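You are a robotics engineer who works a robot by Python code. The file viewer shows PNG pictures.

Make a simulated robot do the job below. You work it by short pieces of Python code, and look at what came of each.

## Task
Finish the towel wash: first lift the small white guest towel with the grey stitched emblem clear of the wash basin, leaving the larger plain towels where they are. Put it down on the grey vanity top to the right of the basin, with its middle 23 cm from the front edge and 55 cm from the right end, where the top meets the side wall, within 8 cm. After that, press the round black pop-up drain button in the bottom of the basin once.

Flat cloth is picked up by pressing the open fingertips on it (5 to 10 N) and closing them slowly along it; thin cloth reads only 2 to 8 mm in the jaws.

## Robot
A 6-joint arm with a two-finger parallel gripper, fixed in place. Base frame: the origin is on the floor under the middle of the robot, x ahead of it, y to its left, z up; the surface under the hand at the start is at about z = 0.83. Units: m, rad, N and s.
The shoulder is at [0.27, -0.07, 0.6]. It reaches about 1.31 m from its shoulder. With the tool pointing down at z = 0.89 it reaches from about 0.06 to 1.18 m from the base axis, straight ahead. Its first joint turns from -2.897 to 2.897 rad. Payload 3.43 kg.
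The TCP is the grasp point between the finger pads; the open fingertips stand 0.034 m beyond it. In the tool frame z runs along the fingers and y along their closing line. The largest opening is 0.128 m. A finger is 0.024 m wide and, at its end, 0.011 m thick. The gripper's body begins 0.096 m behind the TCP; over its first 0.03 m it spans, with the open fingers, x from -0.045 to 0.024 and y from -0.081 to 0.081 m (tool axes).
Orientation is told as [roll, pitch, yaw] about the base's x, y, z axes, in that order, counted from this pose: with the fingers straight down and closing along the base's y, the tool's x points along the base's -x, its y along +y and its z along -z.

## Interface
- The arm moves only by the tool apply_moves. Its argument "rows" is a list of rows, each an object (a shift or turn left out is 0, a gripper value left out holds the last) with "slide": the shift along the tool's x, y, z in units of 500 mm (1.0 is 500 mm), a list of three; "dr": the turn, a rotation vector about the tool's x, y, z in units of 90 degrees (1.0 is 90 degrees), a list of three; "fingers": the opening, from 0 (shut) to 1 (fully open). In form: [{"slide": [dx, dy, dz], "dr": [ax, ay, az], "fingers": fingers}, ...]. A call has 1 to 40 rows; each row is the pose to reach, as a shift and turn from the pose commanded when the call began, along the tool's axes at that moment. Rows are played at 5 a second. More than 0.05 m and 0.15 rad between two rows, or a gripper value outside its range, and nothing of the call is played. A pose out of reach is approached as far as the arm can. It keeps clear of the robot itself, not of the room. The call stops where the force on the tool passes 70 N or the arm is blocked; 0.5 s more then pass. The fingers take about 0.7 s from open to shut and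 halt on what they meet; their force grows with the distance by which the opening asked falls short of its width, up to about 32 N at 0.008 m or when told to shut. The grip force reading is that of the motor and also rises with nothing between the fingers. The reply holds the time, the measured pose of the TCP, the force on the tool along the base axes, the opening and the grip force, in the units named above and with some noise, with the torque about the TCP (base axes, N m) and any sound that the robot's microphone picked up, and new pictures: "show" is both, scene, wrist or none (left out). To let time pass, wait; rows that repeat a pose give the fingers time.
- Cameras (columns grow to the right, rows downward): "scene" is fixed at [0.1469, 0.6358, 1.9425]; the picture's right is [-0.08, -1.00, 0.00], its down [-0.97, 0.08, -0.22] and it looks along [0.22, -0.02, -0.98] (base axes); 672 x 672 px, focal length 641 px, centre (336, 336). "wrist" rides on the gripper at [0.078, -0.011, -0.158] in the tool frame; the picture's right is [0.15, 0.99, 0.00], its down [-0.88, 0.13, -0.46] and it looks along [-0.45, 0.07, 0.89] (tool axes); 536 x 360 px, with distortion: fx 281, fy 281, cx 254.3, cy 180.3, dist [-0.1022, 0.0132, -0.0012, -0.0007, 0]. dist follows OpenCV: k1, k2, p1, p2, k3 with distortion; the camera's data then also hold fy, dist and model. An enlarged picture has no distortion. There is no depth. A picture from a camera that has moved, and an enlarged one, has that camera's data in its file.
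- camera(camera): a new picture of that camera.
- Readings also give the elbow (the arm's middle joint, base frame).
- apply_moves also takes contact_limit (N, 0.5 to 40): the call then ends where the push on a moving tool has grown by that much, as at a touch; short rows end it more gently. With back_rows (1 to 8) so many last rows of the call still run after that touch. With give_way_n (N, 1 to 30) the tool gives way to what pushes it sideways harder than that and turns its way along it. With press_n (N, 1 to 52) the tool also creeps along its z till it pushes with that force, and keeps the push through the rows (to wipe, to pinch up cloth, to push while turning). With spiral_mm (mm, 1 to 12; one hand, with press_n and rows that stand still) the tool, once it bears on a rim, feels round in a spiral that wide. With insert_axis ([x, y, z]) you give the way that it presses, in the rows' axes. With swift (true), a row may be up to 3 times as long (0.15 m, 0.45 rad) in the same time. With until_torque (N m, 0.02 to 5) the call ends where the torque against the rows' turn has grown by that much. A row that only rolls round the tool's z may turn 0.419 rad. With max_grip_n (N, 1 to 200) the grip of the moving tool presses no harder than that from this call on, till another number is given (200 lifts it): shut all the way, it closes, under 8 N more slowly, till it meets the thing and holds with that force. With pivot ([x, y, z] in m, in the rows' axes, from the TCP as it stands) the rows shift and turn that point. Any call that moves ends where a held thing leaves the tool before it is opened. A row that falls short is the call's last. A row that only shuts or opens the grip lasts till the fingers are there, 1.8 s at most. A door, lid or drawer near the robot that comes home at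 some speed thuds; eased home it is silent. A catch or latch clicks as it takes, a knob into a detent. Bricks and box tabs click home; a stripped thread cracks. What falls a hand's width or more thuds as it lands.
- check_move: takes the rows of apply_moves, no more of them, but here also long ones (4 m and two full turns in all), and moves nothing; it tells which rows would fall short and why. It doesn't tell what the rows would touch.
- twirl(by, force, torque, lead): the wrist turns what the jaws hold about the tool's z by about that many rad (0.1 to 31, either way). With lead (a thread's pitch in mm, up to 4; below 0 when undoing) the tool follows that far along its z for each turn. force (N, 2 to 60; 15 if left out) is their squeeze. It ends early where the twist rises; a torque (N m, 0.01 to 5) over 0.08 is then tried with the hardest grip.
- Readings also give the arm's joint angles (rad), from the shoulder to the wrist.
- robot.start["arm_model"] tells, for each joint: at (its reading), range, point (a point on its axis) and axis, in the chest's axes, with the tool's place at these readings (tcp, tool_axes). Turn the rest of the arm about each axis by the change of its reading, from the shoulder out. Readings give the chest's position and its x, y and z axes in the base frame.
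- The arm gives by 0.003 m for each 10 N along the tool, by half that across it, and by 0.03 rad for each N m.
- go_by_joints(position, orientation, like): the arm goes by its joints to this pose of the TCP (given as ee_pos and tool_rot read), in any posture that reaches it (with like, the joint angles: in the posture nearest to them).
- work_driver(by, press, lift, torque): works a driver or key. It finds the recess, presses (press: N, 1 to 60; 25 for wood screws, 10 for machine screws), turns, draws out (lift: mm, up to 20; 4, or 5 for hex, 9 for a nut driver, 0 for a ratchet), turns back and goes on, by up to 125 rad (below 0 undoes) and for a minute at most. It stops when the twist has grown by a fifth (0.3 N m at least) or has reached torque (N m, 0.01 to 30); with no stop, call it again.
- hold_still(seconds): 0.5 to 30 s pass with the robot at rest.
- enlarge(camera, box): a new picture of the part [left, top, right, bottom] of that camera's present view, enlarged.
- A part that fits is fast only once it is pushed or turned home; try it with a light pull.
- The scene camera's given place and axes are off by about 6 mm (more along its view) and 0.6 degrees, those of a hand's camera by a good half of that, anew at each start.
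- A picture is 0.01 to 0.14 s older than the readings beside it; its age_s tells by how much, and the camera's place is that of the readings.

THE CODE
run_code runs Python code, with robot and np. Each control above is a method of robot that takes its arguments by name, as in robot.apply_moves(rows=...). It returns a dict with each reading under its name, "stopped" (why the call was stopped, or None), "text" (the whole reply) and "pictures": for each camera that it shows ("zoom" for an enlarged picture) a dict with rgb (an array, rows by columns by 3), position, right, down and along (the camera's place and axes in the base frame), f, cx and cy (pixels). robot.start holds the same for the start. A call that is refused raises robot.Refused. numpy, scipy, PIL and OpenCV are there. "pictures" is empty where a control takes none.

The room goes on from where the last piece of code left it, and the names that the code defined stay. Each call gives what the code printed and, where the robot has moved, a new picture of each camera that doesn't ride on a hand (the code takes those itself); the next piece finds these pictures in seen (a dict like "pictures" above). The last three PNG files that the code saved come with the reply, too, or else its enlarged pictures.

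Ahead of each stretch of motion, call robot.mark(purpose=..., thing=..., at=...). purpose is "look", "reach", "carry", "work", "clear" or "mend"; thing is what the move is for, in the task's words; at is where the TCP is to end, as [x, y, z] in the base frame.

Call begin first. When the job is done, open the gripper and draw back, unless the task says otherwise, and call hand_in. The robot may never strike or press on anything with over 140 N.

Request:
begin()

```text
The code runs in /workdir/runs/start0.
time_s: 0.0
ee_pos: [0.5917, 0.3587, 1.1563]
tool_rot: [0.002, 0.0, 0.001]
ft_force: [1.4, -0.4, -1.7]
ft_torque: [0.0, 0.01, 0.01]
gripper_width: 0.1279
gripper_force: 0.1
joint angles: [-0.929, 0.115, 0.0, 1.023, 0.0, 2.002, 0.929]
elbow: [0.3363, 0.0175, 1.1624]
chest position: [0.2707, -0.0002, 0.5982]
chest axes: [[1.0, 0.0004, -0.0014], [-0.0004, 1.0, -0.0004], [0.0014, 0.0004, 1.0]]
at 0 s; pictures: scene
```

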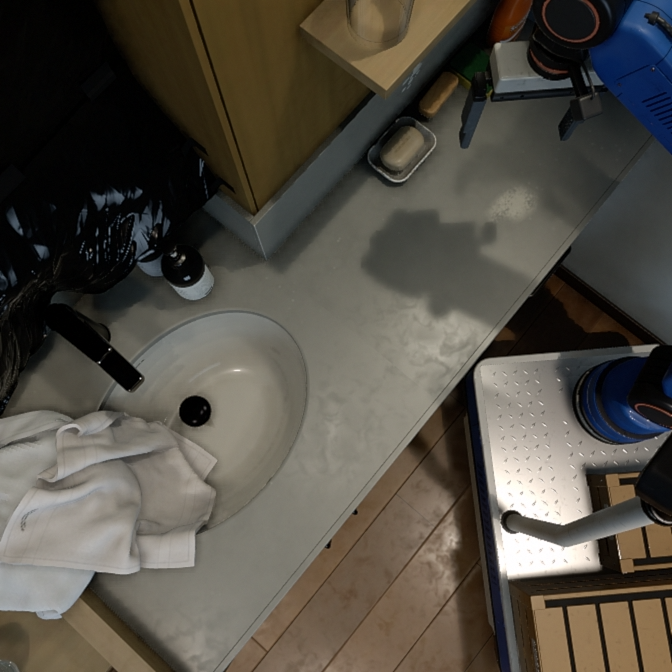

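```python
from PIL import Image
import json
print({k:v for k,v in robot.start.items() if k!='pictures'})
s=robot.start['pictures']['scene']
print({k:v for k,v in s.items() if k!='rgb'})
r=robot.camera(camera='wrist')
w=r['pictures']['wrist']
print({k:v for k,v in w.items() if k!='rgb'})
Image.fromarray(w['rgb']).resize((1072,720),Image.LANCZOS).save('w0.png')
Image.fromarray(s['rgb']).resize((1344,1344),Image.LANCZOS).save('s0.png')
z=robot.enlarge(camera='scene',box=[0,380,260,640])
print({k:v for k,v in z['pictures']['zoom'].items() if k!='rgb'})
Image.fromarray(z['pictures']['zoom']['rgb']).save('z0.png')
print(z['pictures']['zoom']['rgb'].shape)
```

```text
{'stopped': None, 'text': 'time_s: 0.0\nee_pos: [0.5917, 0.3587, 1.1563]\ntool_rot: [0.002, 0.0, 0.001]\nft_force: [1.4, -0.4, -1.7]\nft_torque: [0.0, 0.01, 0.01]\ngripper_width: 0.1279\ngripper_force: 0.1\njoint angles: [-0.929, 0.115, 0.0, 1.023, 0.0, 2.002, 0.929]\nelbow: [0.3363, 0.0175, 1.1624]\nchest position: [0.2707, -0.0002, 0.5982]\nchest axes: [[1.0, 0.0004, -0.0014], [-0.0004, 1.0, -0.0004], [0.0014, 0.0004, 1.0]]', 'time_s': 0.0, 'ee_pos': [0.5917, 0.3587, 1.1563], 'tool_rot': [0.002, 0.0, 0.001], 'ft_force': [1.4, -0.4, -1.7], 'ft_torque': [0.0, 0.01, 0.01], 'gripper_width': 0.1279, 'gripper_force': 0.1, 'joint angles': [-0.929, 0.115, 0.0, 1.023, 0.0, 2.002, 0.929], 'elbow': [0.3363, 0.0175, 1.1624], 'chest position': [0.2707, -0.0002, 0.5982], 'chest axes': [[1.0, 0.0004, -0.0014], [-0.0004, 1.0, -0.0004], [0.0014, 0.0004, 1.0]], 'arm_model': {'at': [-0.92852, 0.11449, 0.0, 1.02346, 0.0007, 2.00137, 0.92817], 'range': [[-2.86234, 2.86234], [-1.46608, 2.05949], [0.0, 0.0], [0.03491, 2.56563], [-2.86234, 2.86234], [-2.00713, 2.00713], [-3.00197, 3.00197]], 'point': [[-0.0006, -0.0702, -0.1634], [-0.0009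, -0.0702, 0.0016], [0.0107, -0.0546, 0.1722], [0.0642, 0.0176, 0.5652], [0.1376, 0.1159, 0.6716], [0.3177, 0.3568, 0.811], [0.3178, 0.357, 0.741]], 'axis': [[0.0014, 0.0004, -1.0], [-0.8008, 0.599, -0.0009], [0.0, 0.0, 0.0], [-0.8008, 0.599, -0.0009], [0.5431, 0.7267, 0.4206], [-0.801, 0.5987, -0.0002], [0.0023, 0.0027, -1.0]], 'slides': [False, False, False, False, False, False, False], 'tcp': [0.3183, 0.3575, 0.56], 'tool_axes': [[-1.0, -0.0007, -0.0023], [-0.0007, 1.0, 0.0027], [0.0023, 0.0027, -1.0]]}}
{'position': array([0.1469, 0.6358, 1.9425]), 'right': array([-0.0772, -0.997 ,  0.    ]), 'down': array([-0.9735,  0.0754, -0.2161]), 'along': array([ 0.2154, -0.0167, -0.9764]), 'f': 641.3, 'cx': 336.0, 'cy': 336.0, 'age_s': 0.085}
{'position': array([0.5135, 0.3463, 1.3137]), 'right': array([-0.1472,  0.9891,  0.0016]), 'down': array([0.8805, 0.1303, 0.4556]), 'along': array([ 0.4505,  0.0684, -0.8901]), 'f': 281.0, 'cx': 254.3, 'cy': 180.3, 'fy': 281.0, 'dist': array([-0.1022,  0.0132, -0.0012, -0.0007,  0.    ]), 'model': 'radial', 'age_s': 0.023}
{'position': array([0.1469, 0.6358, 1.9425]), 'right': array([-0.0772, -0.997 ,  0.    ]), 'down': array([-0.9735,  0.0754, -0.2161]), 'along': array([ 0.2154, -0.0167, -0.9764]), 'f': 1657.5, 'cx': 868.4, 'cy': -113.7, 'age_s': 0.085}
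(672, 672, 3)
at 0 s; pictures: w0.png, s0.png, z0.png
```

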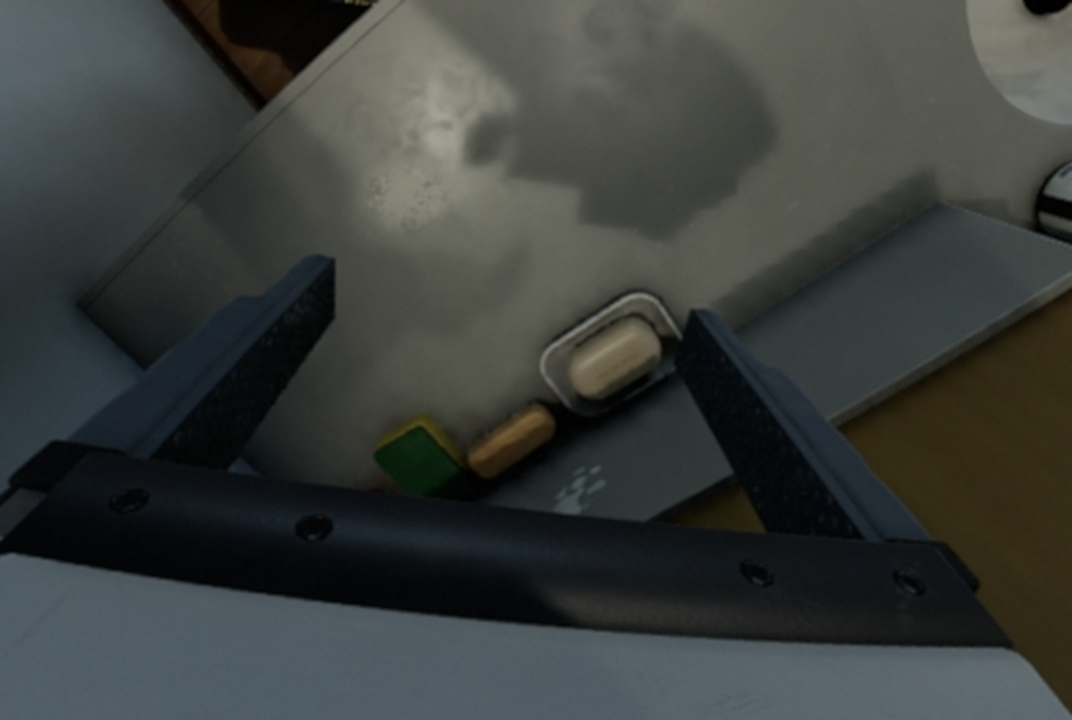

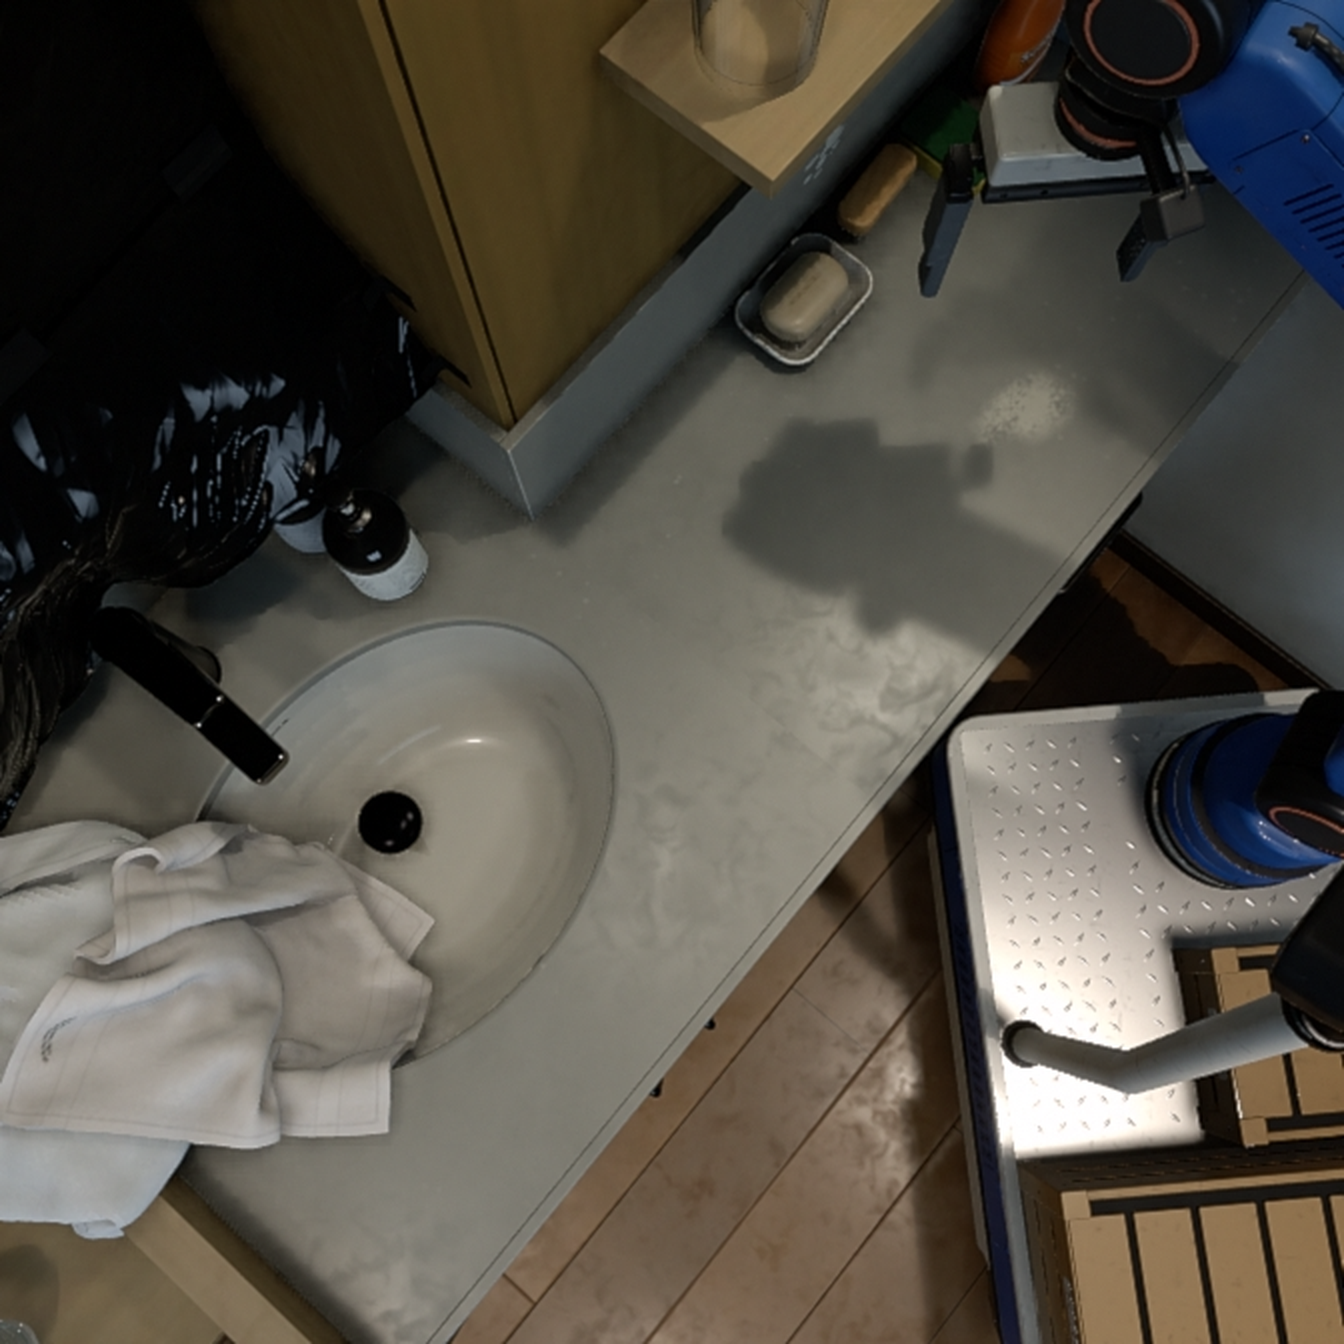

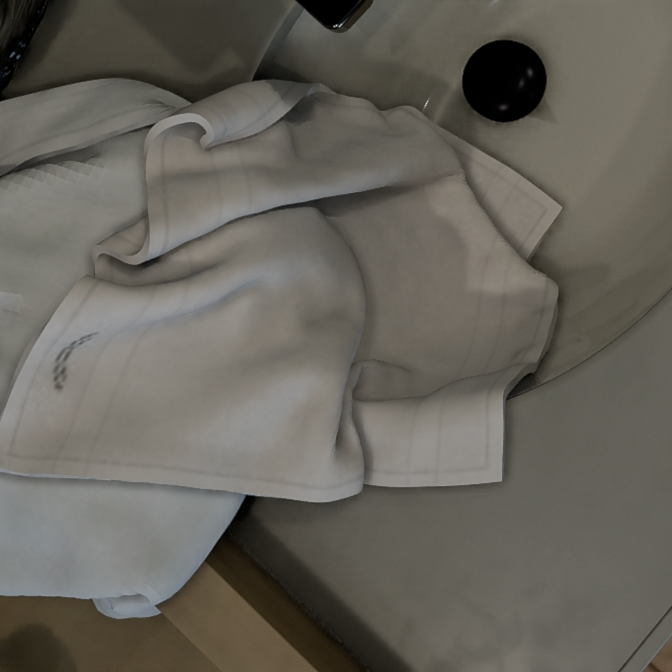

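```python
import cv2
from scipy.spatial.transform import Rotation as Rot
def ray(c,u,v):
    if 'dist' in c and c.get('dist') is not None:
        K=np.array([[c['f'],0,c['cx']],[0,c.get('fy',c['f']),c['cy']],[0,0,1]])
        p=cv2.undistortPointsIter(np.array([[[u,v]]],float),K,np.array(c['dist']),None,None,(3,100,1e-9))[0,0]
        x,y=p
    else:
        x=(u-c['cx'])/c['f']; y=(v-c['cy'])/c['f']
    d=np.array(c['along'])+x*np.array(c['right'])+y*np.array(c['down'])
    return np.array(c['position']),d/np.linalg.norm(d)
def onz(c,u,v,z):
    o,d=ray(c,u,v); return o+d*(z-o[2])/d[2]
def proj(c,P):
    q=np.array(P)-c['position']; x=q@c['right']/(q@c['along']); y=q@c['down']/(q@c['along'])
    if 'dist' in c and c.get('dist') is not None:
        k1,k2,p1,p2,k3=c['dist']; r2=x*x+y*y; f=1+k1*r2+k2*r2*r2
        x,y=x*f+2*p1*x*y+p2*(r2+2*x*x), y*f+p1*(r2+2*y*y)+2*p2*x*y
    return np.array([c['cx']+c['f']*x,c['cy']+c['f']*y])
def tri(*obs):
    A=np.zeros((3,3));b=np.zeros(3);rs=[]
    for c,u,v in obs:
        o,d=ray(c,u,v);M=np.eye(3)-np.outer(d,d);A+=M;b+=M@o;rs.append((o,M))
    P=np.linalg.solve(A,b)
    return P,[float(np.linalg.norm(M@(P-o))) for o,M in rs]
np.set_printoptions(precision=4,suppress=True)
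s0=s;w0=w
print('corner of backsplash',tri((s0,532/2,518/2),(w0,940/2,203/2)))
print('drain',tri((s0,390/2,822/2),(w0,1047/2,-3/2)))
print('soap',tri((s0,803/2,295/2),(w0,615/2,358/2)))
for z in (0.82,0.83,0.84):
    print(z,'front right corner',onz(w0,78/2,303/2,z),'right end',onz(w0,145/2,368/2,z),onz(w0,255/2,470/2,z),'front',onz(w0,380/2,0,z),onz(w0,260/2,110/2,z))
    print('  scene front',onz(s0,450/2,1340/2,z),onz(s0,820/2,887/2,z),onz(s0,1140/2,492/2,z),onz(s0,1308/2,280/2,z))
def zoom(cam,box,name,gain=1.0):
    z=robot.enlarge(camera=cam,box=box)['pictures']['zoom']
    im=np.clip(z['rgb'].astype(float)*gain,0,255).astype(np.uint8)
    Image.fromarray(im).save(name); return z
z1=zoom('scene',[0,395,130,525],'z1.png',1.4)
z2=zoom('scene',[100,400,230,530],'z2.png',1.4)
z3=zoom('scene',[80,470,210,600],'z3.png',1.4)
```

```text
corner of backsplash (array([0.5413, 0.7322, 0.8457]), [0.0012854365190249767, 0.0012854365190250864])
drain (array([0.3067, 0.9119, 0.6593]), [0.009366824169822133, 0.009366824169822258])
soap (array([0.7199, 0.4717, 0.8786]), [0.0020676754399791795, 0.0020676754399792958])
0.82 front right corner [ 0.7629 -0.0489  0.82  ] right end [0.8275 0.0125 0.82  ] [0.9423 0.1221 0.82  ] front [0.4697 0.2406 0.82  ] [0.5628 0.146  0.82  ]
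  scene front [-0.1399  0.8369  0.82  ] [0.1949 0.5038 0.82  ] [0.5311 0.1718 0.82  ] [ 0.7322 -0.0228  0.82  ]
0.83 front right corner [ 0.7578 -0.0408  0.83  ] right end [0.8211 0.0193 0.83  ] [0.9336 0.1267 0.83  ] front [0.4705 0.2427 0.83  ] [0.5618 0.15   0.83  ]
  scene front [-0.1374  0.8352  0.83  ] [0.1945 0.5049 0.83  ] [0.5277 0.1759 0.83  ] [ 0.7269 -0.0169  0.83  ]
0.84 front right corner [ 0.7528 -0.0328  0.84  ] right end [0.8147 0.026  0.84  ] [0.925  0.1312 0.84  ] front [0.4714 0.2449 0.84  ] [0.5608 0.1541 0.84  ]
  scene front [-0.1348  0.8334  0.84  ] [0.194  0.5061 0.84  ] [0.5243 0.1801 0.84  ] [ 0.7217 -0.0111  0.84  ]
at 0 s; pictures: z1.png, z2.png, z3.png
```

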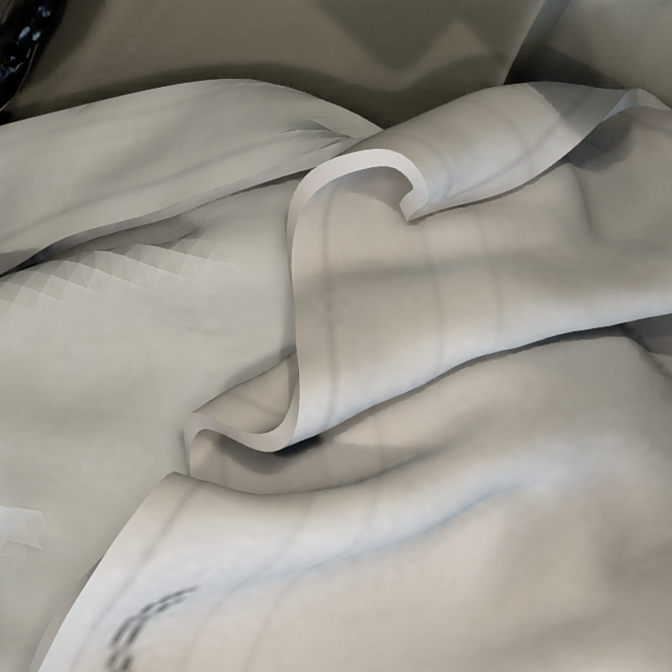

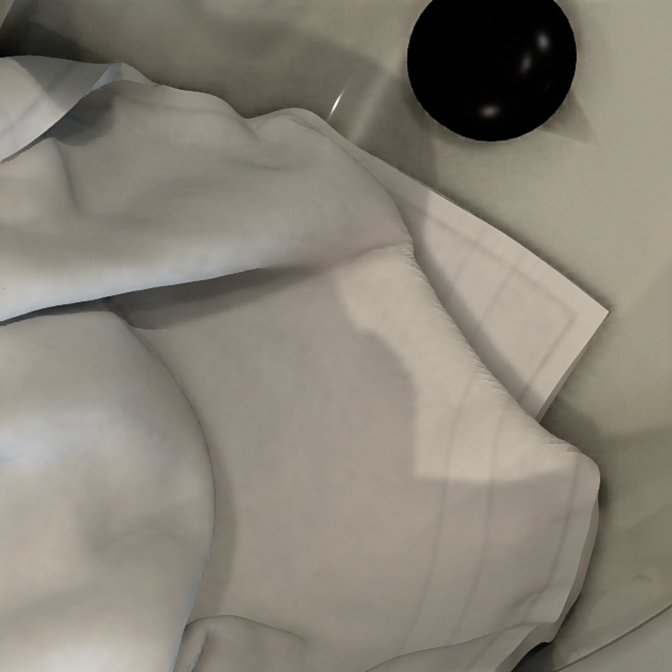

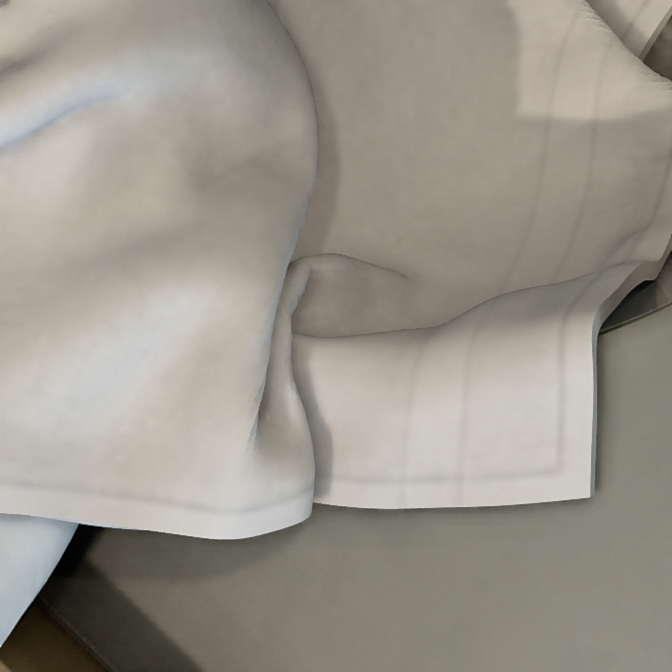

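```python
ZT=0.838
C=onz(w0,78/2,303/2,ZT)
a=onz(s0,450/2,1340/2,ZT);b=onz(s0,1308/2,280/2,ZT)
eL=(a-b)/np.linalg.norm(a-b); eD=np.array([eL[1],-eL[0],0])
print(C,eL,eD)
def LD(P): 
    q=np.array(P)-C; return np.array([q@eL,q@eD,P[2]])
def W(l,d,z): 
    P=C+l*eL+d*eD; P[2]=z; return P
print('target',W(.55,.23,ZT),proj(s0,W(.55,.23,ZT)), LD(a),LD(b))
def ond(c,u,v,dd):
    o,d=ray(c,u,v); t=(dd-(o-C)@eD)/(d@eD); return o+t*d
def onl(c,u,v,ll):
    o,d=ray(c,u,v); t=(ll-(o-C)@eL)/(d@eL); return o+t*d
print('splash corner',LD(onz(s0,266,259,ZT)),LD(onz(s0,203,208,ZT)))
for dd in (0.40,0.42):
    p=ond(s0,301,26,dd);print('shelf back left',LD(p),'front left',LD(onz(s0,386,90,p[2])),LD(onz(s0,470,0,p[2])))
for n,(u,v) in dict(dish1=(368,160),dish2=(398,183),dish3=(436,142),basinR=(295,340),basinF=(270,482),basinB=(135,358),tapbase=(100,335),bottle=(195,283),t1=(194,566),t2=(0,560),t3=(217,461),leftend=(172,668)).items():
    P=onz(s0,u,v,ZT);print(n,P,LD(P))
z4=zoom('scene',[280,0,672,392],'z4.png',1.4)
z5=zoom('scene',[0,220,260,480],'z5.png',2.0)
z6=zoom('scene',[0,480,192,672],'z6.png',1.4)
```

```text
[ 0.7538 -0.0344  0.838 ] [-0.7121  0.702   0.    ] [0.702  0.7121 0.    ]
target [0.5236 0.5155 0.838 ] [386.1775 260.3095] [ 1.2427 -0.006   0.838 ] [ 0.0377 -0.006   0.838 ]
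splash corner [0.6885 0.3979 0.838 ] [0.6894 0.5524 0.838 ]
shelf back left [0.5502 0.4    1.3161] front left [0.551  0.2765 1.3161] [0.4014 0.2759 1.3161]
shelf back left [0.53   0.42   1.2801] front left [0.5309 0.2894 1.2801] [0.3726 0.2888 1.2801]
dish1 [0.7234 0.5309 0.838 ] [0.4185 0.3813 0.838 ]
dish2 [0.6726 0.4793 0.838 ] [0.4185 0.3088 0.838 ]
dish3 [0.7505 0.3994 0.838 ] [0.3069 0.3066 0.838 ]
basinR [0.3889 0.6895 0.838 ] [0.768  0.2594 0.838 ]
basinF [0.1487 0.7468 0.838 ] [0.9793 0.1316 0.838 ]
basinB [0.3784 0.9708 0.838 ] [0.973  0.4523 0.838 ]
tapbase [0.4245 1.0319 0.838 ] [0.9831 0.5282 0.838 ]
bottle [0.5074 0.862  0.838 ] [0.8048 0.4654 0.838 ]
t1 [0.0247 0.878  0.838 ] [1.1598 0.1379 0.838 ]
t2 [0.0585 1.1944 0.838 ] [1.3579 0.387  0.838 ]
t3 [0.1902 0.8342 0.838 ] [1.0112 0.223  0.838 ]
leftend [-0.1259  0.9172  0.838 ] [1.2946 0.0601 0.838 ]
at 0 s; pictures: z4.png, z5.png, z6.png
```

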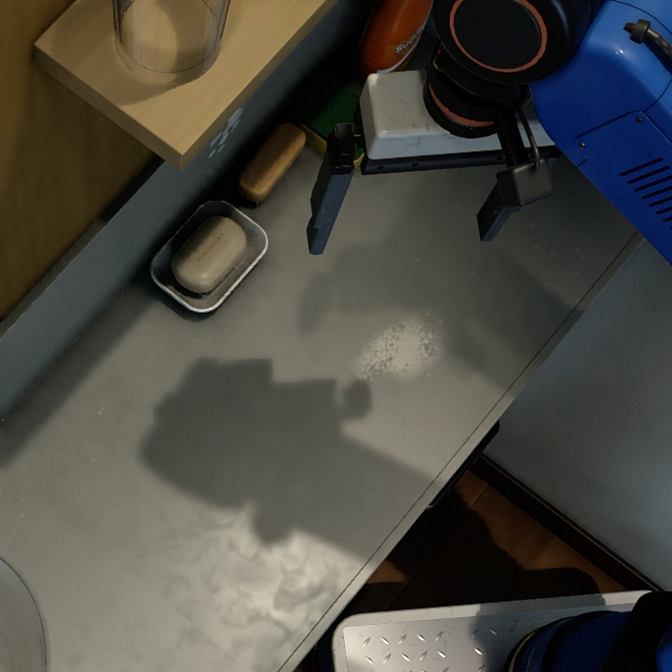

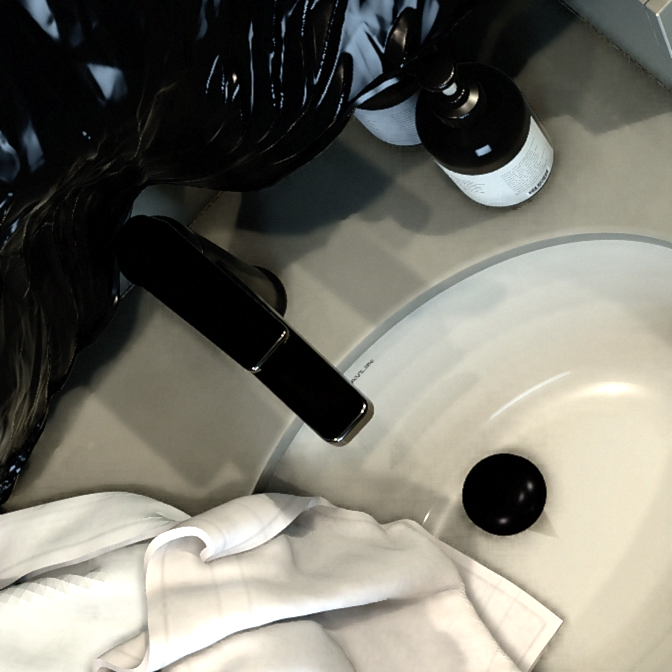

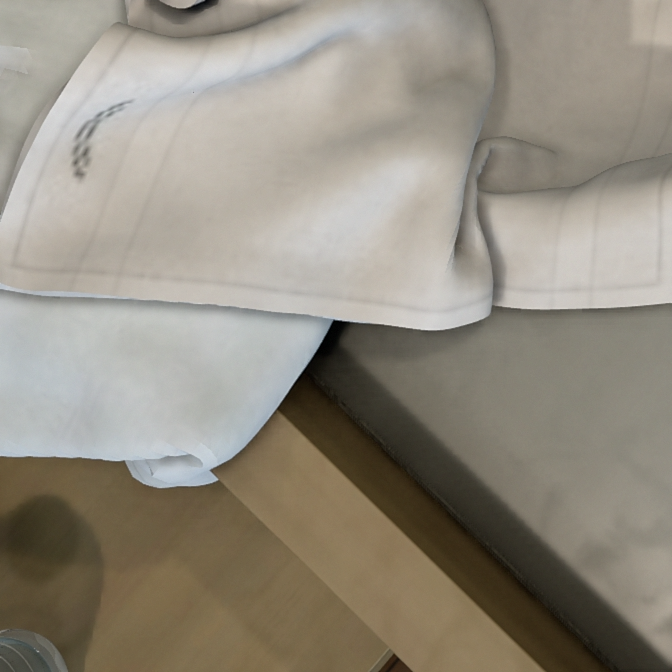

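```python
from scipy.interpolate import CubicSpline, PchipInterpolator
from scipy.spatial.transform import RotationSpline
R0=Rot.from_matrix(np.diag([-1.,1,-1]))
def Rof(rpy): return Rot.from_euler('xyz',rpy)*R0
def ori(yaw,tilt=0,az=None):
    az=np.radians(yaw if az is None else az)
    ax=np.array([np.sin(az),-np.cos(az),0])
    return Rot.from_rotvec(ax*np.radians(tilt))*Rot.from_euler('z',yaw,degrees=True)*R0
state={'r':robot.start}
def cur():
    r=state['r']; return np.array(r['ee_pos']),Rof(r['tool_rot'])
def row(p0,Rs,p,R,f=None):
    d={'slide':(Rs.inv().apply(np.array(p)-p0)/0.5).tolist(),'dr':((Rs.inv()*R).as_rotvec()/(np.pi/2)).tolist()}
    if f is not None: d['fingers']=float(np.clip(f,0,1))
    return d
def path(wps,v=0.035,wv=0.11,f0=None,f1=None,n=None,ramp=0.25):
    p0,Rs=cur()
    P=np.array([p0]+[np.array(w[0],float) for w in wps]); Rr=[Rs]+[w[1] for w in wps]
    c=[max(np.linalg.norm(P[i+1]-P[i])/v,(Rr[i].inv()*Rr[i+1]).magnitude()/wv,1e-3) for i in range(len(P)-1)]
    t=np.r_[0,np.cumsum(c)]
    sp=CubicSpline(t,P,bc_type='natural')
    rv=np.array([(Rs.inv()*R).as_rotvec() for R in Rr]); sr=CubicSpline(t,rv,bc_type='natural')
    n=n or int(np.ceil(t[-1]/(1-ramp)))
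    uu=np.linspace(0,1,1001); vel=np.minimum(1,np.minimum(uu,1-uu)/ramp+0.05); ss=np.cumsum(vel); ss=(ss-ss[0])/(ss[-1]-ss[0])
    rows=[];poses=[]
    for k in range(1,n+1):
        s_=np.interp(k/n,uu,ss); p=sp(s_*t[-1]); R=Rs*Rot.from_rotvec(sr(s_*t[-1]))
        rows.append(row(p0,Rs,p,R,None if f1 is None else f0+(f1-f0)*s_)); poses.append((p,R))
    return rows,poses
def go(rows,**k):
    r=robot.apply_moves(rows=rows,**k); state['r']=r; print(r['text']); return r
SH=np.array([0.27,-0.07,0.6])
def report(poses):
    for p,R in poses:
        wr=p-0.251*R.apply([0,0,1])
        body=[LD(p+R.apply([x,y,z])) for x in(-.045,.03) for y in (-.1,.1) for z in (-.096,-.16)]
        print(p,'LD',LD(p),'wrist',LD(wr),'reach %.3f'%np.linalg.norm(wr-SH),'body maxd %.3f'%max(b[1] for b in body))
print(ori(95,25).as_matrix())
P1=np.array([0.235,0.76,1.06])
rows,poses=path([(W(.64,.14,1.135),ori(48,10,70)),(P1,ori(96,27,94))])
report(poses)
print(robot.check_move(rows=rows)['text'])
```

```text
[[ 0.079  -0.9962 -0.0368]
 [-0.9029 -0.0872  0.421 ]
 [-0.4226 -0.     -0.9063]]
[0.588  0.3612 1.1561] LD [0.3958 0.1654 1.1561] wrist [0.3955 0.1644 1.4071] reach 0.968 body maxd 0.267
[0.5797 0.3669 1.1557] LD [0.4058 0.1635 1.1557] wrist [0.4053 0.1611 1.4067] reach 0.967 body maxd 0.263
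[0.5666 0.3758 1.155 ] LD [0.4213 0.1607 1.155 ] wrist [0.4207 0.1559 1.406 ] reach 0.965 body maxd 0.257
[0.549  0.3879 1.154 ] LD [0.4424 0.157  1.154 ] wrist [0.4413 0.149  1.4049] reach 0.963 body maxd 0.248
[0.5268 0.4035 1.1527] LD [0.4691 0.1525 1.1527] wrist [0.4671 0.1405 1.4034] reach 0.961 body maxd 0.237
[0.5018 0.4217 1.1508] LD [0.4997 0.1479 1.1508] wrist [0.4961 0.1313 1.4012] reach 0.959 body maxd 0.223
[0.4772 0.4406 1.1485] LD [0.5305 0.1441 1.1485] wrist [0.5248 0.1226 1.3985] reach 0.958 body maxd 0.209
[0.4531 0.4603 1.1456] LD [0.5614 0.1412 1.1456] wrist [0.5531 0.1148 1.3951] reach 0.958 body maxd 0.195
[0.4299 0.4809 1.142 ] LD [0.5925 0.1396 1.142 ] wrist [0.5808 0.1081 1.3908] reach 0.958 body maxd 0.182
[0.4076 0.5027 1.1377] LD [0.6237 0.1394 1.1377] wrist [0.6079 0.1026 1.3854] reach 0.958 body maxd 0.170
[0.3863 0.5258 1.1323] LD [0.655  0.1409 1.1323] wrist [0.6345 0.0987 1.3789] reach 0.960 body maxd 0.179
[0.366  0.5502 1.1261] LD [0.6866 0.1441 1.1261] wrist [0.6605 0.0964 1.3711] reach 0.961 body maxd 0.188
[0.3467 0.5758 1.119 ] LD [0.7183 0.1487 1.119 ] wrist [0.686  0.0957 1.3621] reach 0.963 body maxd 0.199
[0.3281 0.6024 1.1111] LD [0.7502 0.1547 1.1111] wrist [0.7109 0.0965 1.3521] reach 0.965 body maxd 0.210
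[0.3103 0.6298 1.1027] LD [0.7822 0.1617 1.1027] wrist [0.7353 0.0988 1.3411] reach 0.968 body maxd 0.222
[0.293  0.658  1.0937] LD [0.8142 0.1696 1.0937] wrist [0.7594 0.1026 1.3293] reach 0.972 body maxd 0.234
[0.2762 0.6865 1.0845] LD [0.8462 0.1782 1.0845] wrist [0.783  0.1078 1.3169] reach 0.976 body maxd 0.246
[0.2619 0.7117 1.0761] LD [0.8741 0.186  1.0761] wrist [0.8033 0.1133 1.3057] reach 0.980 body maxd 0.256
[0.2507 0.7317 1.0695] LD [0.8962 0.1924 1.0695] wrist [0.8193 0.1183 1.2966] reach 0.984 body maxd 0.264
[0.2425 0.7465 1.0645] LD [0.9124 0.1972 1.0645] wrist [0.831  0.1223 1.2899] reach 0.987 body maxd 0.270
[0.2373 0.7559 1.0614] LD [0.9227 0.2002 1.0614] wrist [0.8385 0.125  1.2855] reach 0.990 body maxd 0.273
[0.235 0.76  1.06 ] LD [0.9272 0.2015 1.06  ] wrist [0.8417 0.1262 1.2836] reach 0.991 body maxd 0.275
every row is in reach
at 0 s; pictures: scene
```

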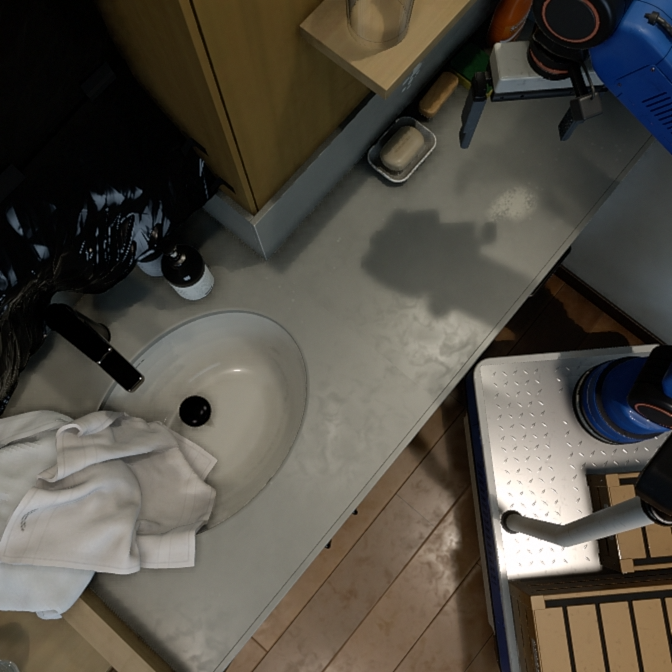

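```python
z0=zoom('scene',[0,380,260,640],'z0.png',1.3)
robot.mark(purpose='reach',thing='small white guest towel',at=[0.235,0.76,1.06])
r=go(rows,show='wrist')
w1=robot.camera(camera='wrist')['pictures']['wrist']
Image.fromarray(w1['rgb']).resize((1072,720),Image.LANCZOS).save('w1.png')
```

```text
time_s: 5.5
ee_pos: [0.2347, 0.76, 1.0622]
tool_rot: [-0.014, -0.469, 1.673]
ft_force: [0.1, 0.1, -0.7]
ft_torque: [-0.01, -0.03, -0.01]
gripper_width: 0.1279
gripper_force: 0.0
joint angles: [-1.611, 0.387, 0.0, 0.909, 0.012, 1.372, -0.058]
elbow: [0.2624, 0.1867, 1.1101]
joints allow a turn about the tool's z of: [2.967, -2.793]
chest position: [0.2707, 0.001, 0.5983]
chest axes: [[1.0, 0.0, -0.0011], [0.0, 1.0, -0.0015], [0.0011, 0.0015, 1.0]]
at 6 s; pictures: scene, z0.png, w1.png
```

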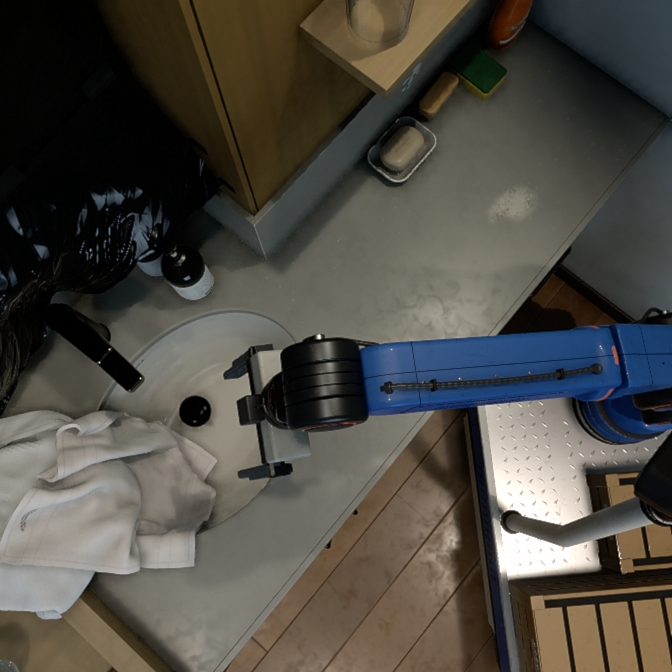

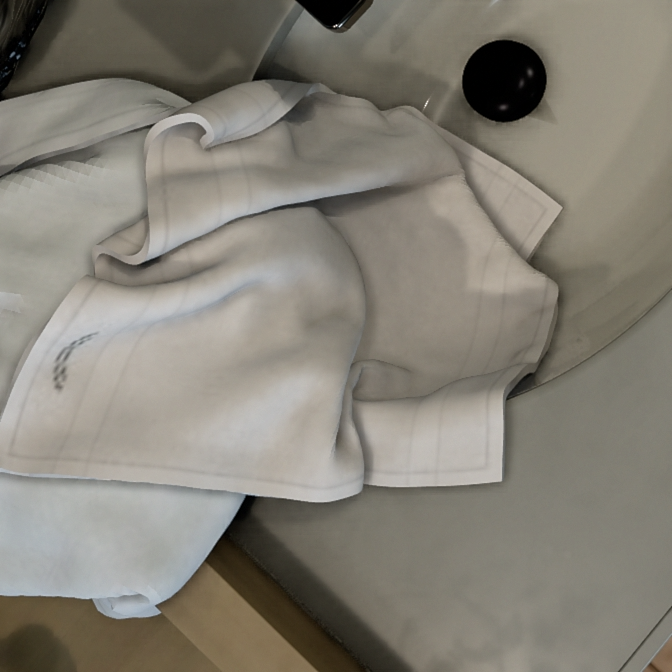

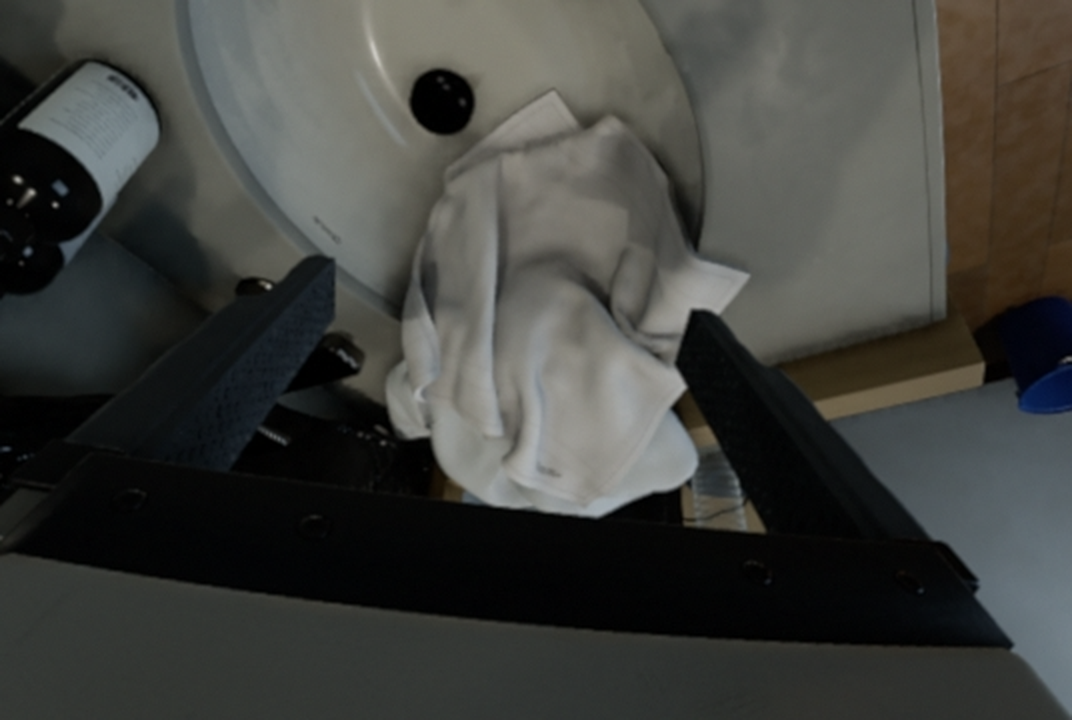

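```python
s1=seen['scene']
wz1=zoom('wrist',[180,25,400,265],'wz1.png',1.4)
print({k:v for k,v in wz1.items() if k!='rgb'},wz1['rgb'].shape)
wz2=zoom('wrist',[195,100,345,230],'wz2.png',1.5)
print(wz2['rgb'].shape)
zc=zoom('scene',[492,0,672,180],'zc.png',1.8)
```

```text
{'position': array([0.2566, 0.6203, 1.1688]), 'right': array([-0.9715, -0.2236, -0.079 ]), 'down': array([-0.1946,  0.5617,  0.8041]), 'along': array([-0.1354,  0.7965, -0.5892]), 'f': 396.5, 'cx': 212.9, 'cy': 232.7, 'age_s': 0.019} (357, 536, 3)
(357, 536, 3)
at 6 s; pictures: wz1.png, wz2.png, zc.png
```

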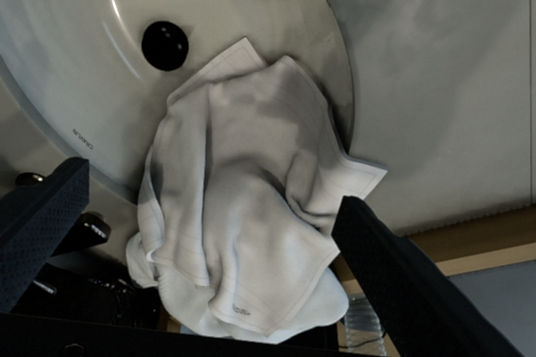

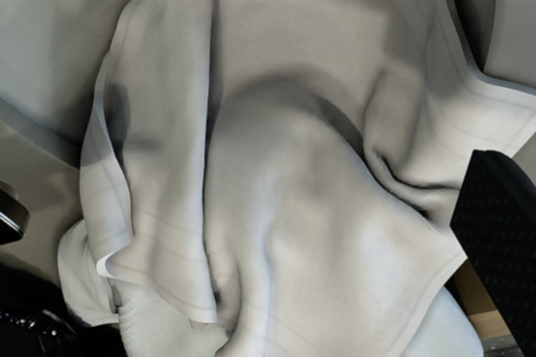

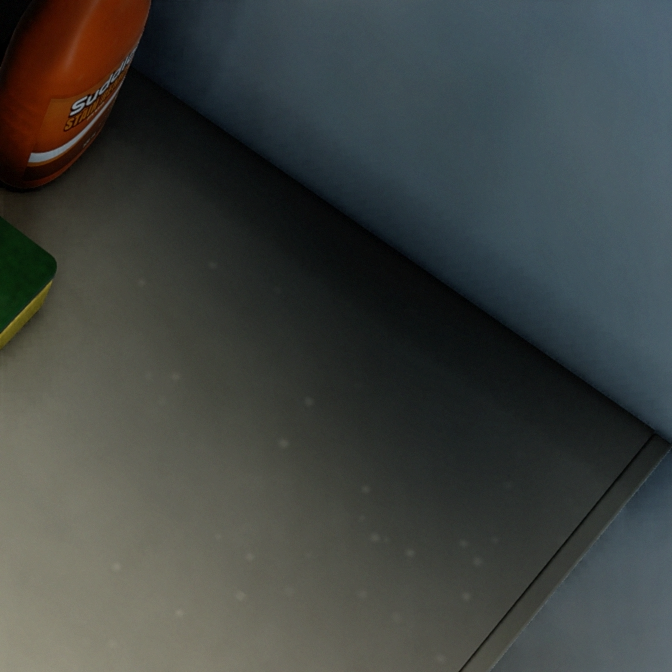

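```python
pts={'button':((z0,504,81),(wz1,165,45.5)),
'corner basin':((z0,562,207),(wz1,246,37)),
'corner top':((z0,502,481),(wz1,387,171)),
'emblem':((z0,66,358),(wz1,241,310)),
'ridge end':((z1,285,445),(wz2,214,322)),
'curl':((z1,375,152),(wz2,99,268)),
'curl tip':((z1,410,220),(wz2,130,243)),
'ridge foot':((z0,463,175),(wz1,208,88)),
'bump':((z0,557,285),(wz1,287,56)),
'brand':((z5,362,372),(wz1,83,139)),
'spout':((z5,355,425),(wz1,103,230)),
'front right corner':((zc,671,445),(w0,39,151.5)),
'foldcorner':((z3,295,335),(wz2,385,160)),
}
for k,v in pts.items():
    P,e=tri(*v); print(k,P,LD(P),np.round(e,4))
print(LD(onz(zc,671,445,ZT)),LD(onz(zc,135,70,ZT)))
# rectified views on a common plane
def warp(c,org,ex,ey,nx,ny,res):
    gx,gy=np.meshgrid(np.arange(nx),np.arange(ny))
    P=org+gx[...,None]*res*ex+gy[...,None]*res*ey
    q=P-c['position'];u=c['cx']+c['f']*(q@c['right'])/(q@c['along']);v=c['cy']+c['f']*(q@c['down'])/(q@c['along'])
    return cv2.remap(c['rgb'],u.astype(np.float32),v.astype(np.float32),cv2.INTER_CUBIC)
wz3=zoom('wrist',[195,55,345,155],'wz3.png',1.5)
for n,z_ in (('wz2',wz2),('wz3',wz3),('wz1',wz1)):
    im=np.clip(z_['rgb'].astype(float)*1.5,0,255).astype(np.uint8)
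    Image.fromarray(im).resize((1072,714),Image.LANCZOS).save(n+'.png')
```

```text
button [0.2942 0.9005 0.6876] [0.9837 0.3431 0.6876] [0.0006 0.0006]
corner basin [0.1983 0.8596 0.6934] [1.0233 0.2467 0.6934] [0.0008 0.0008]
corner top [0.0282 0.8774 0.8503] [1.1569 0.14   0.8503] [0.0035 0.0035]
emblem [0.1229 1.1128 0.9265] [1.2547 0.3741 0.9265] [0.0003 0.0003]
ridge end [0.1777 1.0724 0.9196] [1.1873 0.3838 0.9196] [0.002 0.002]
curl [0.2628 1.0504 0.9082] [1.1112 0.4278 0.9082] [0.0001 0.0001]
curl tip [0.2446 1.0485 0.8853] [1.1229 0.4137 0.8853] [0.0013 0.0013]
ridge foot [0.2275 0.9283 0.7108] [1.0507 0.3161 0.7108] [0.002 0.002]
bump [0.1432 0.8648 0.7003] [1.0662 0.2117 0.7003] [0.0017 0.0017]
brand [0.369  0.9704 0.8109] [0.9795 0.4454 0.8109] [0.0036 0.0036]
spout [0.3082 0.9301 0.9614] [0.9945 0.3741 0.9614] [0.0025 0.0025]
front right corner [ 0.794  -0.0922  0.7711] [-0.0692 -0.0129  0.7711] [0.006 0.006]
foldcorner [0.0851 0.977  0.8259] [1.1863 0.2508 0.8259] [0.0059 0.0059]
[-0.0204 -0.0073  0.838 ] [-0.0214  0.3331  0.838 ]
at 6 s; pictures: wz2.png, wz3.png, wz1.png
```

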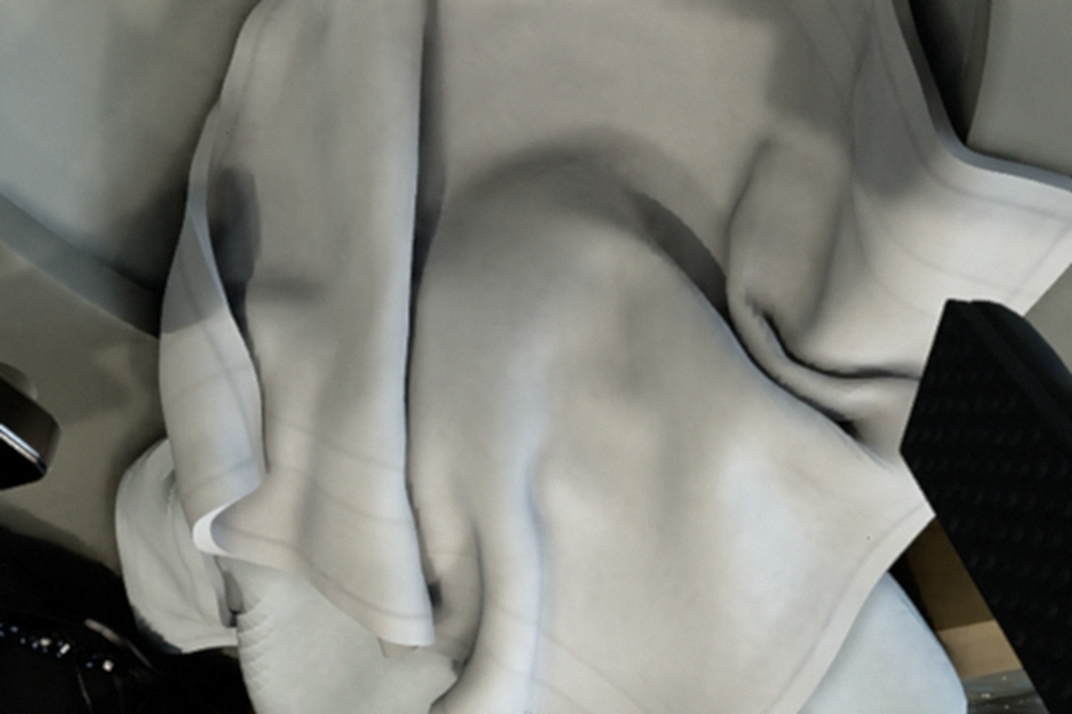

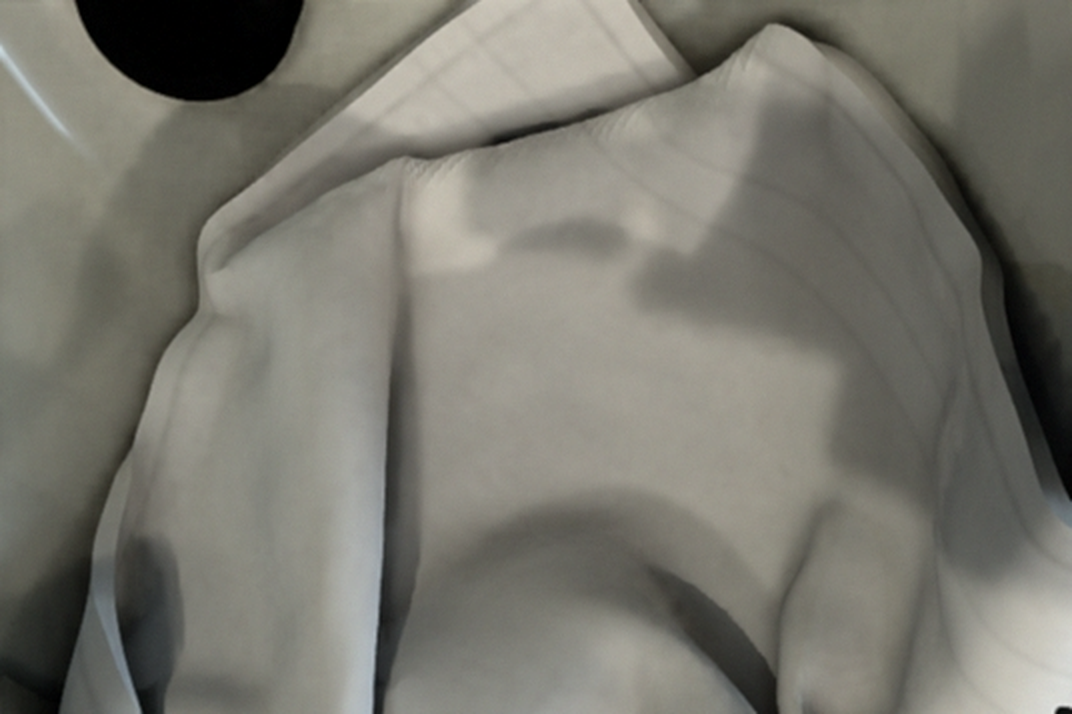

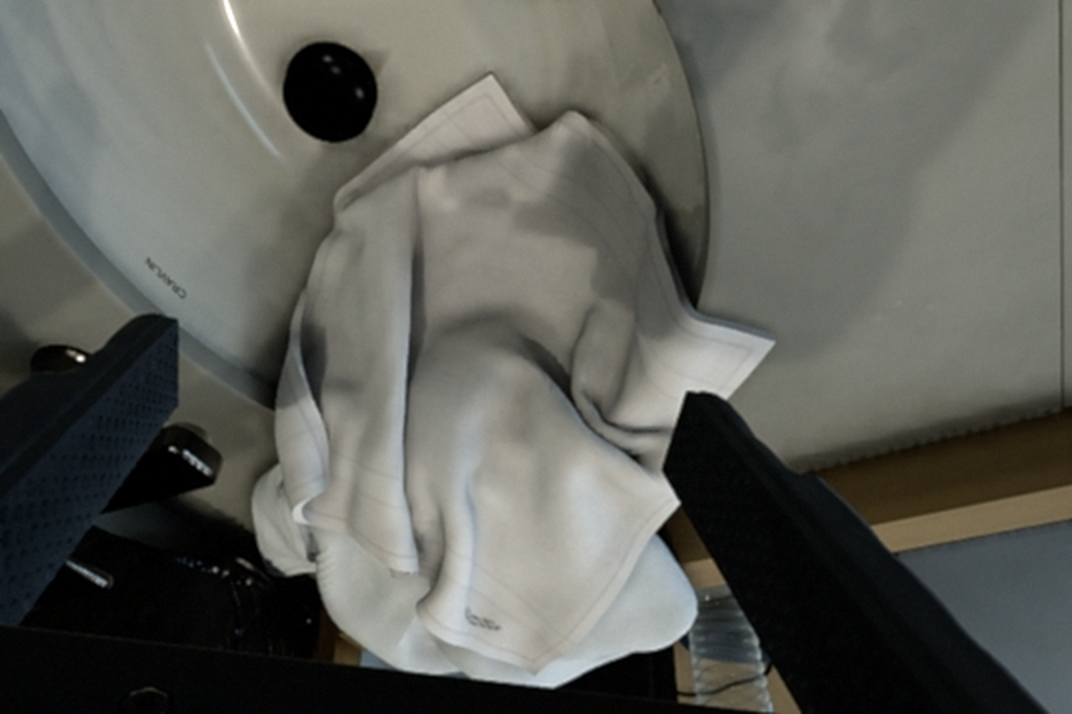

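```python
G=np.array([0.214,0.967,0.768])
Rg=ori(78,40,78); ag=Rg.apply([0,0,1])
P2=G-0.125*ag
rows,poses=path([(P2,Rg)],v=0.03,f0=1.0,f1=0.5)
report(poses)
ck=robot.check_move(rows=rows)['text'];print(ck)
if 'every row' in ck:
    robot.mark(purpose='reach',thing='small white guest towel',at=G.tolist())
    r=go(rows)
    w2=robot.camera(camera='wrist')['pictures']['wrist']
    Image.fromarray(np.clip(w2['rgb']*1.3,0,255).astype(np.uint8)).resize((1072,720),Image.LANCZOS).save('w2.png')
    def zoom2(box,name,gain=1.4):
        z=robot.enlarge(camera='wrist',box=box)['pictures']['zoom']
        im=np.clip(z['rgb'].astype(float)*gain,0,255).astype(np.uint8)
        Image.fromarray(im).resize((im.shape[1]*2,im.shape[0]*2),Image.LANCZOS).save(name); return z
    w2z=zoom2([110,10,440,230],'w2z.png')
```

```text
[0.2337 0.7635 1.0568] LD [0.9306 0.2031 1.0568] wrist [0.845  0.1264 1.2799] reach 0.990 body maxd 0.276
[0.231  0.7725 1.0428] LD [0.9388 0.2077 1.0428] wrist [0.8524 0.1266 1.2641] reach 0.983 body maxd 0.278
[0.227  0.7866 1.0211] LD [0.9516 0.2148 1.0211] wrist [0.8641 0.1269 1.2393] reach 0.973 body maxd 0.280
[0.2226 0.8017 0.9978] LD [0.9653 0.2225 0.9978] wrist [0.8769 0.1273 1.2126] reach 0.963 body maxd 0.283
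[0.2182 0.8167 0.9745] LD [0.979  0.2301 0.9745] wrist [0.8901 0.1277 1.1857] reach 0.955 body maxd 0.286
[0.2138 0.8318 0.9512] LD [0.9927 0.2378 0.9512] wrist [0.9036 0.1281 1.1587] reach 0.947 body maxd 0.289
[0.2094 0.8469 0.9279] LD [1.0064 0.2454 0.9279] wrist [0.9175 0.1286 1.1315] reach 0.940 body maxd 0.291
[0.205  0.862  0.9046] LD [1.0201 0.2531 0.9046] wrist [0.9316 0.1292 1.1042] reach 0.934 body maxd 0.293
[0.2009 0.876  0.8829] LD [1.0329 0.2602 0.8829] wrist [0.9451 0.1299 1.0787] reach 0.930 body maxd 0.296
[0.1983 0.8849 0.8691] LD [1.041  0.2647 0.8691] wrist [0.9539 0.1304 1.0624] reach 0.928 body maxd 0.297
[0.1973 0.8884 0.8638] LD [1.0442 0.2665 0.8638] wrist [0.9573 0.1306 1.056 ] reach 0.927 body maxd 0.297
every row is in reach
time_s: 8.4
ee_pos: [0.1969, 0.8885, 0.8636]
tool_rot: [-0.005, -0.698, 1.364]
ft_force: [0.4, -0.3, 0.7]
ft_torque: [-0.02, -0.01, 0.02]
gripper_width: 0.063
gripper_force: 0.0
joint angles: [-1.703, 0.506, 0.0, 1.199, -0.311, 0.792, 0.485]
elbow: [0.2256, 0.2426, 1.0777]
joints allow a turn about the tool's z of: [2.443, -3.491]
chest position: [0.2707, 0.0012, 0.5983]
chest axes: [[1.0, 0.0, -0.001], [0.0, 1.0, -0.0019], [0.001, 0.0019, 1.0]]
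at 8 s; pictures: scene, w2.png, w2z.png
```

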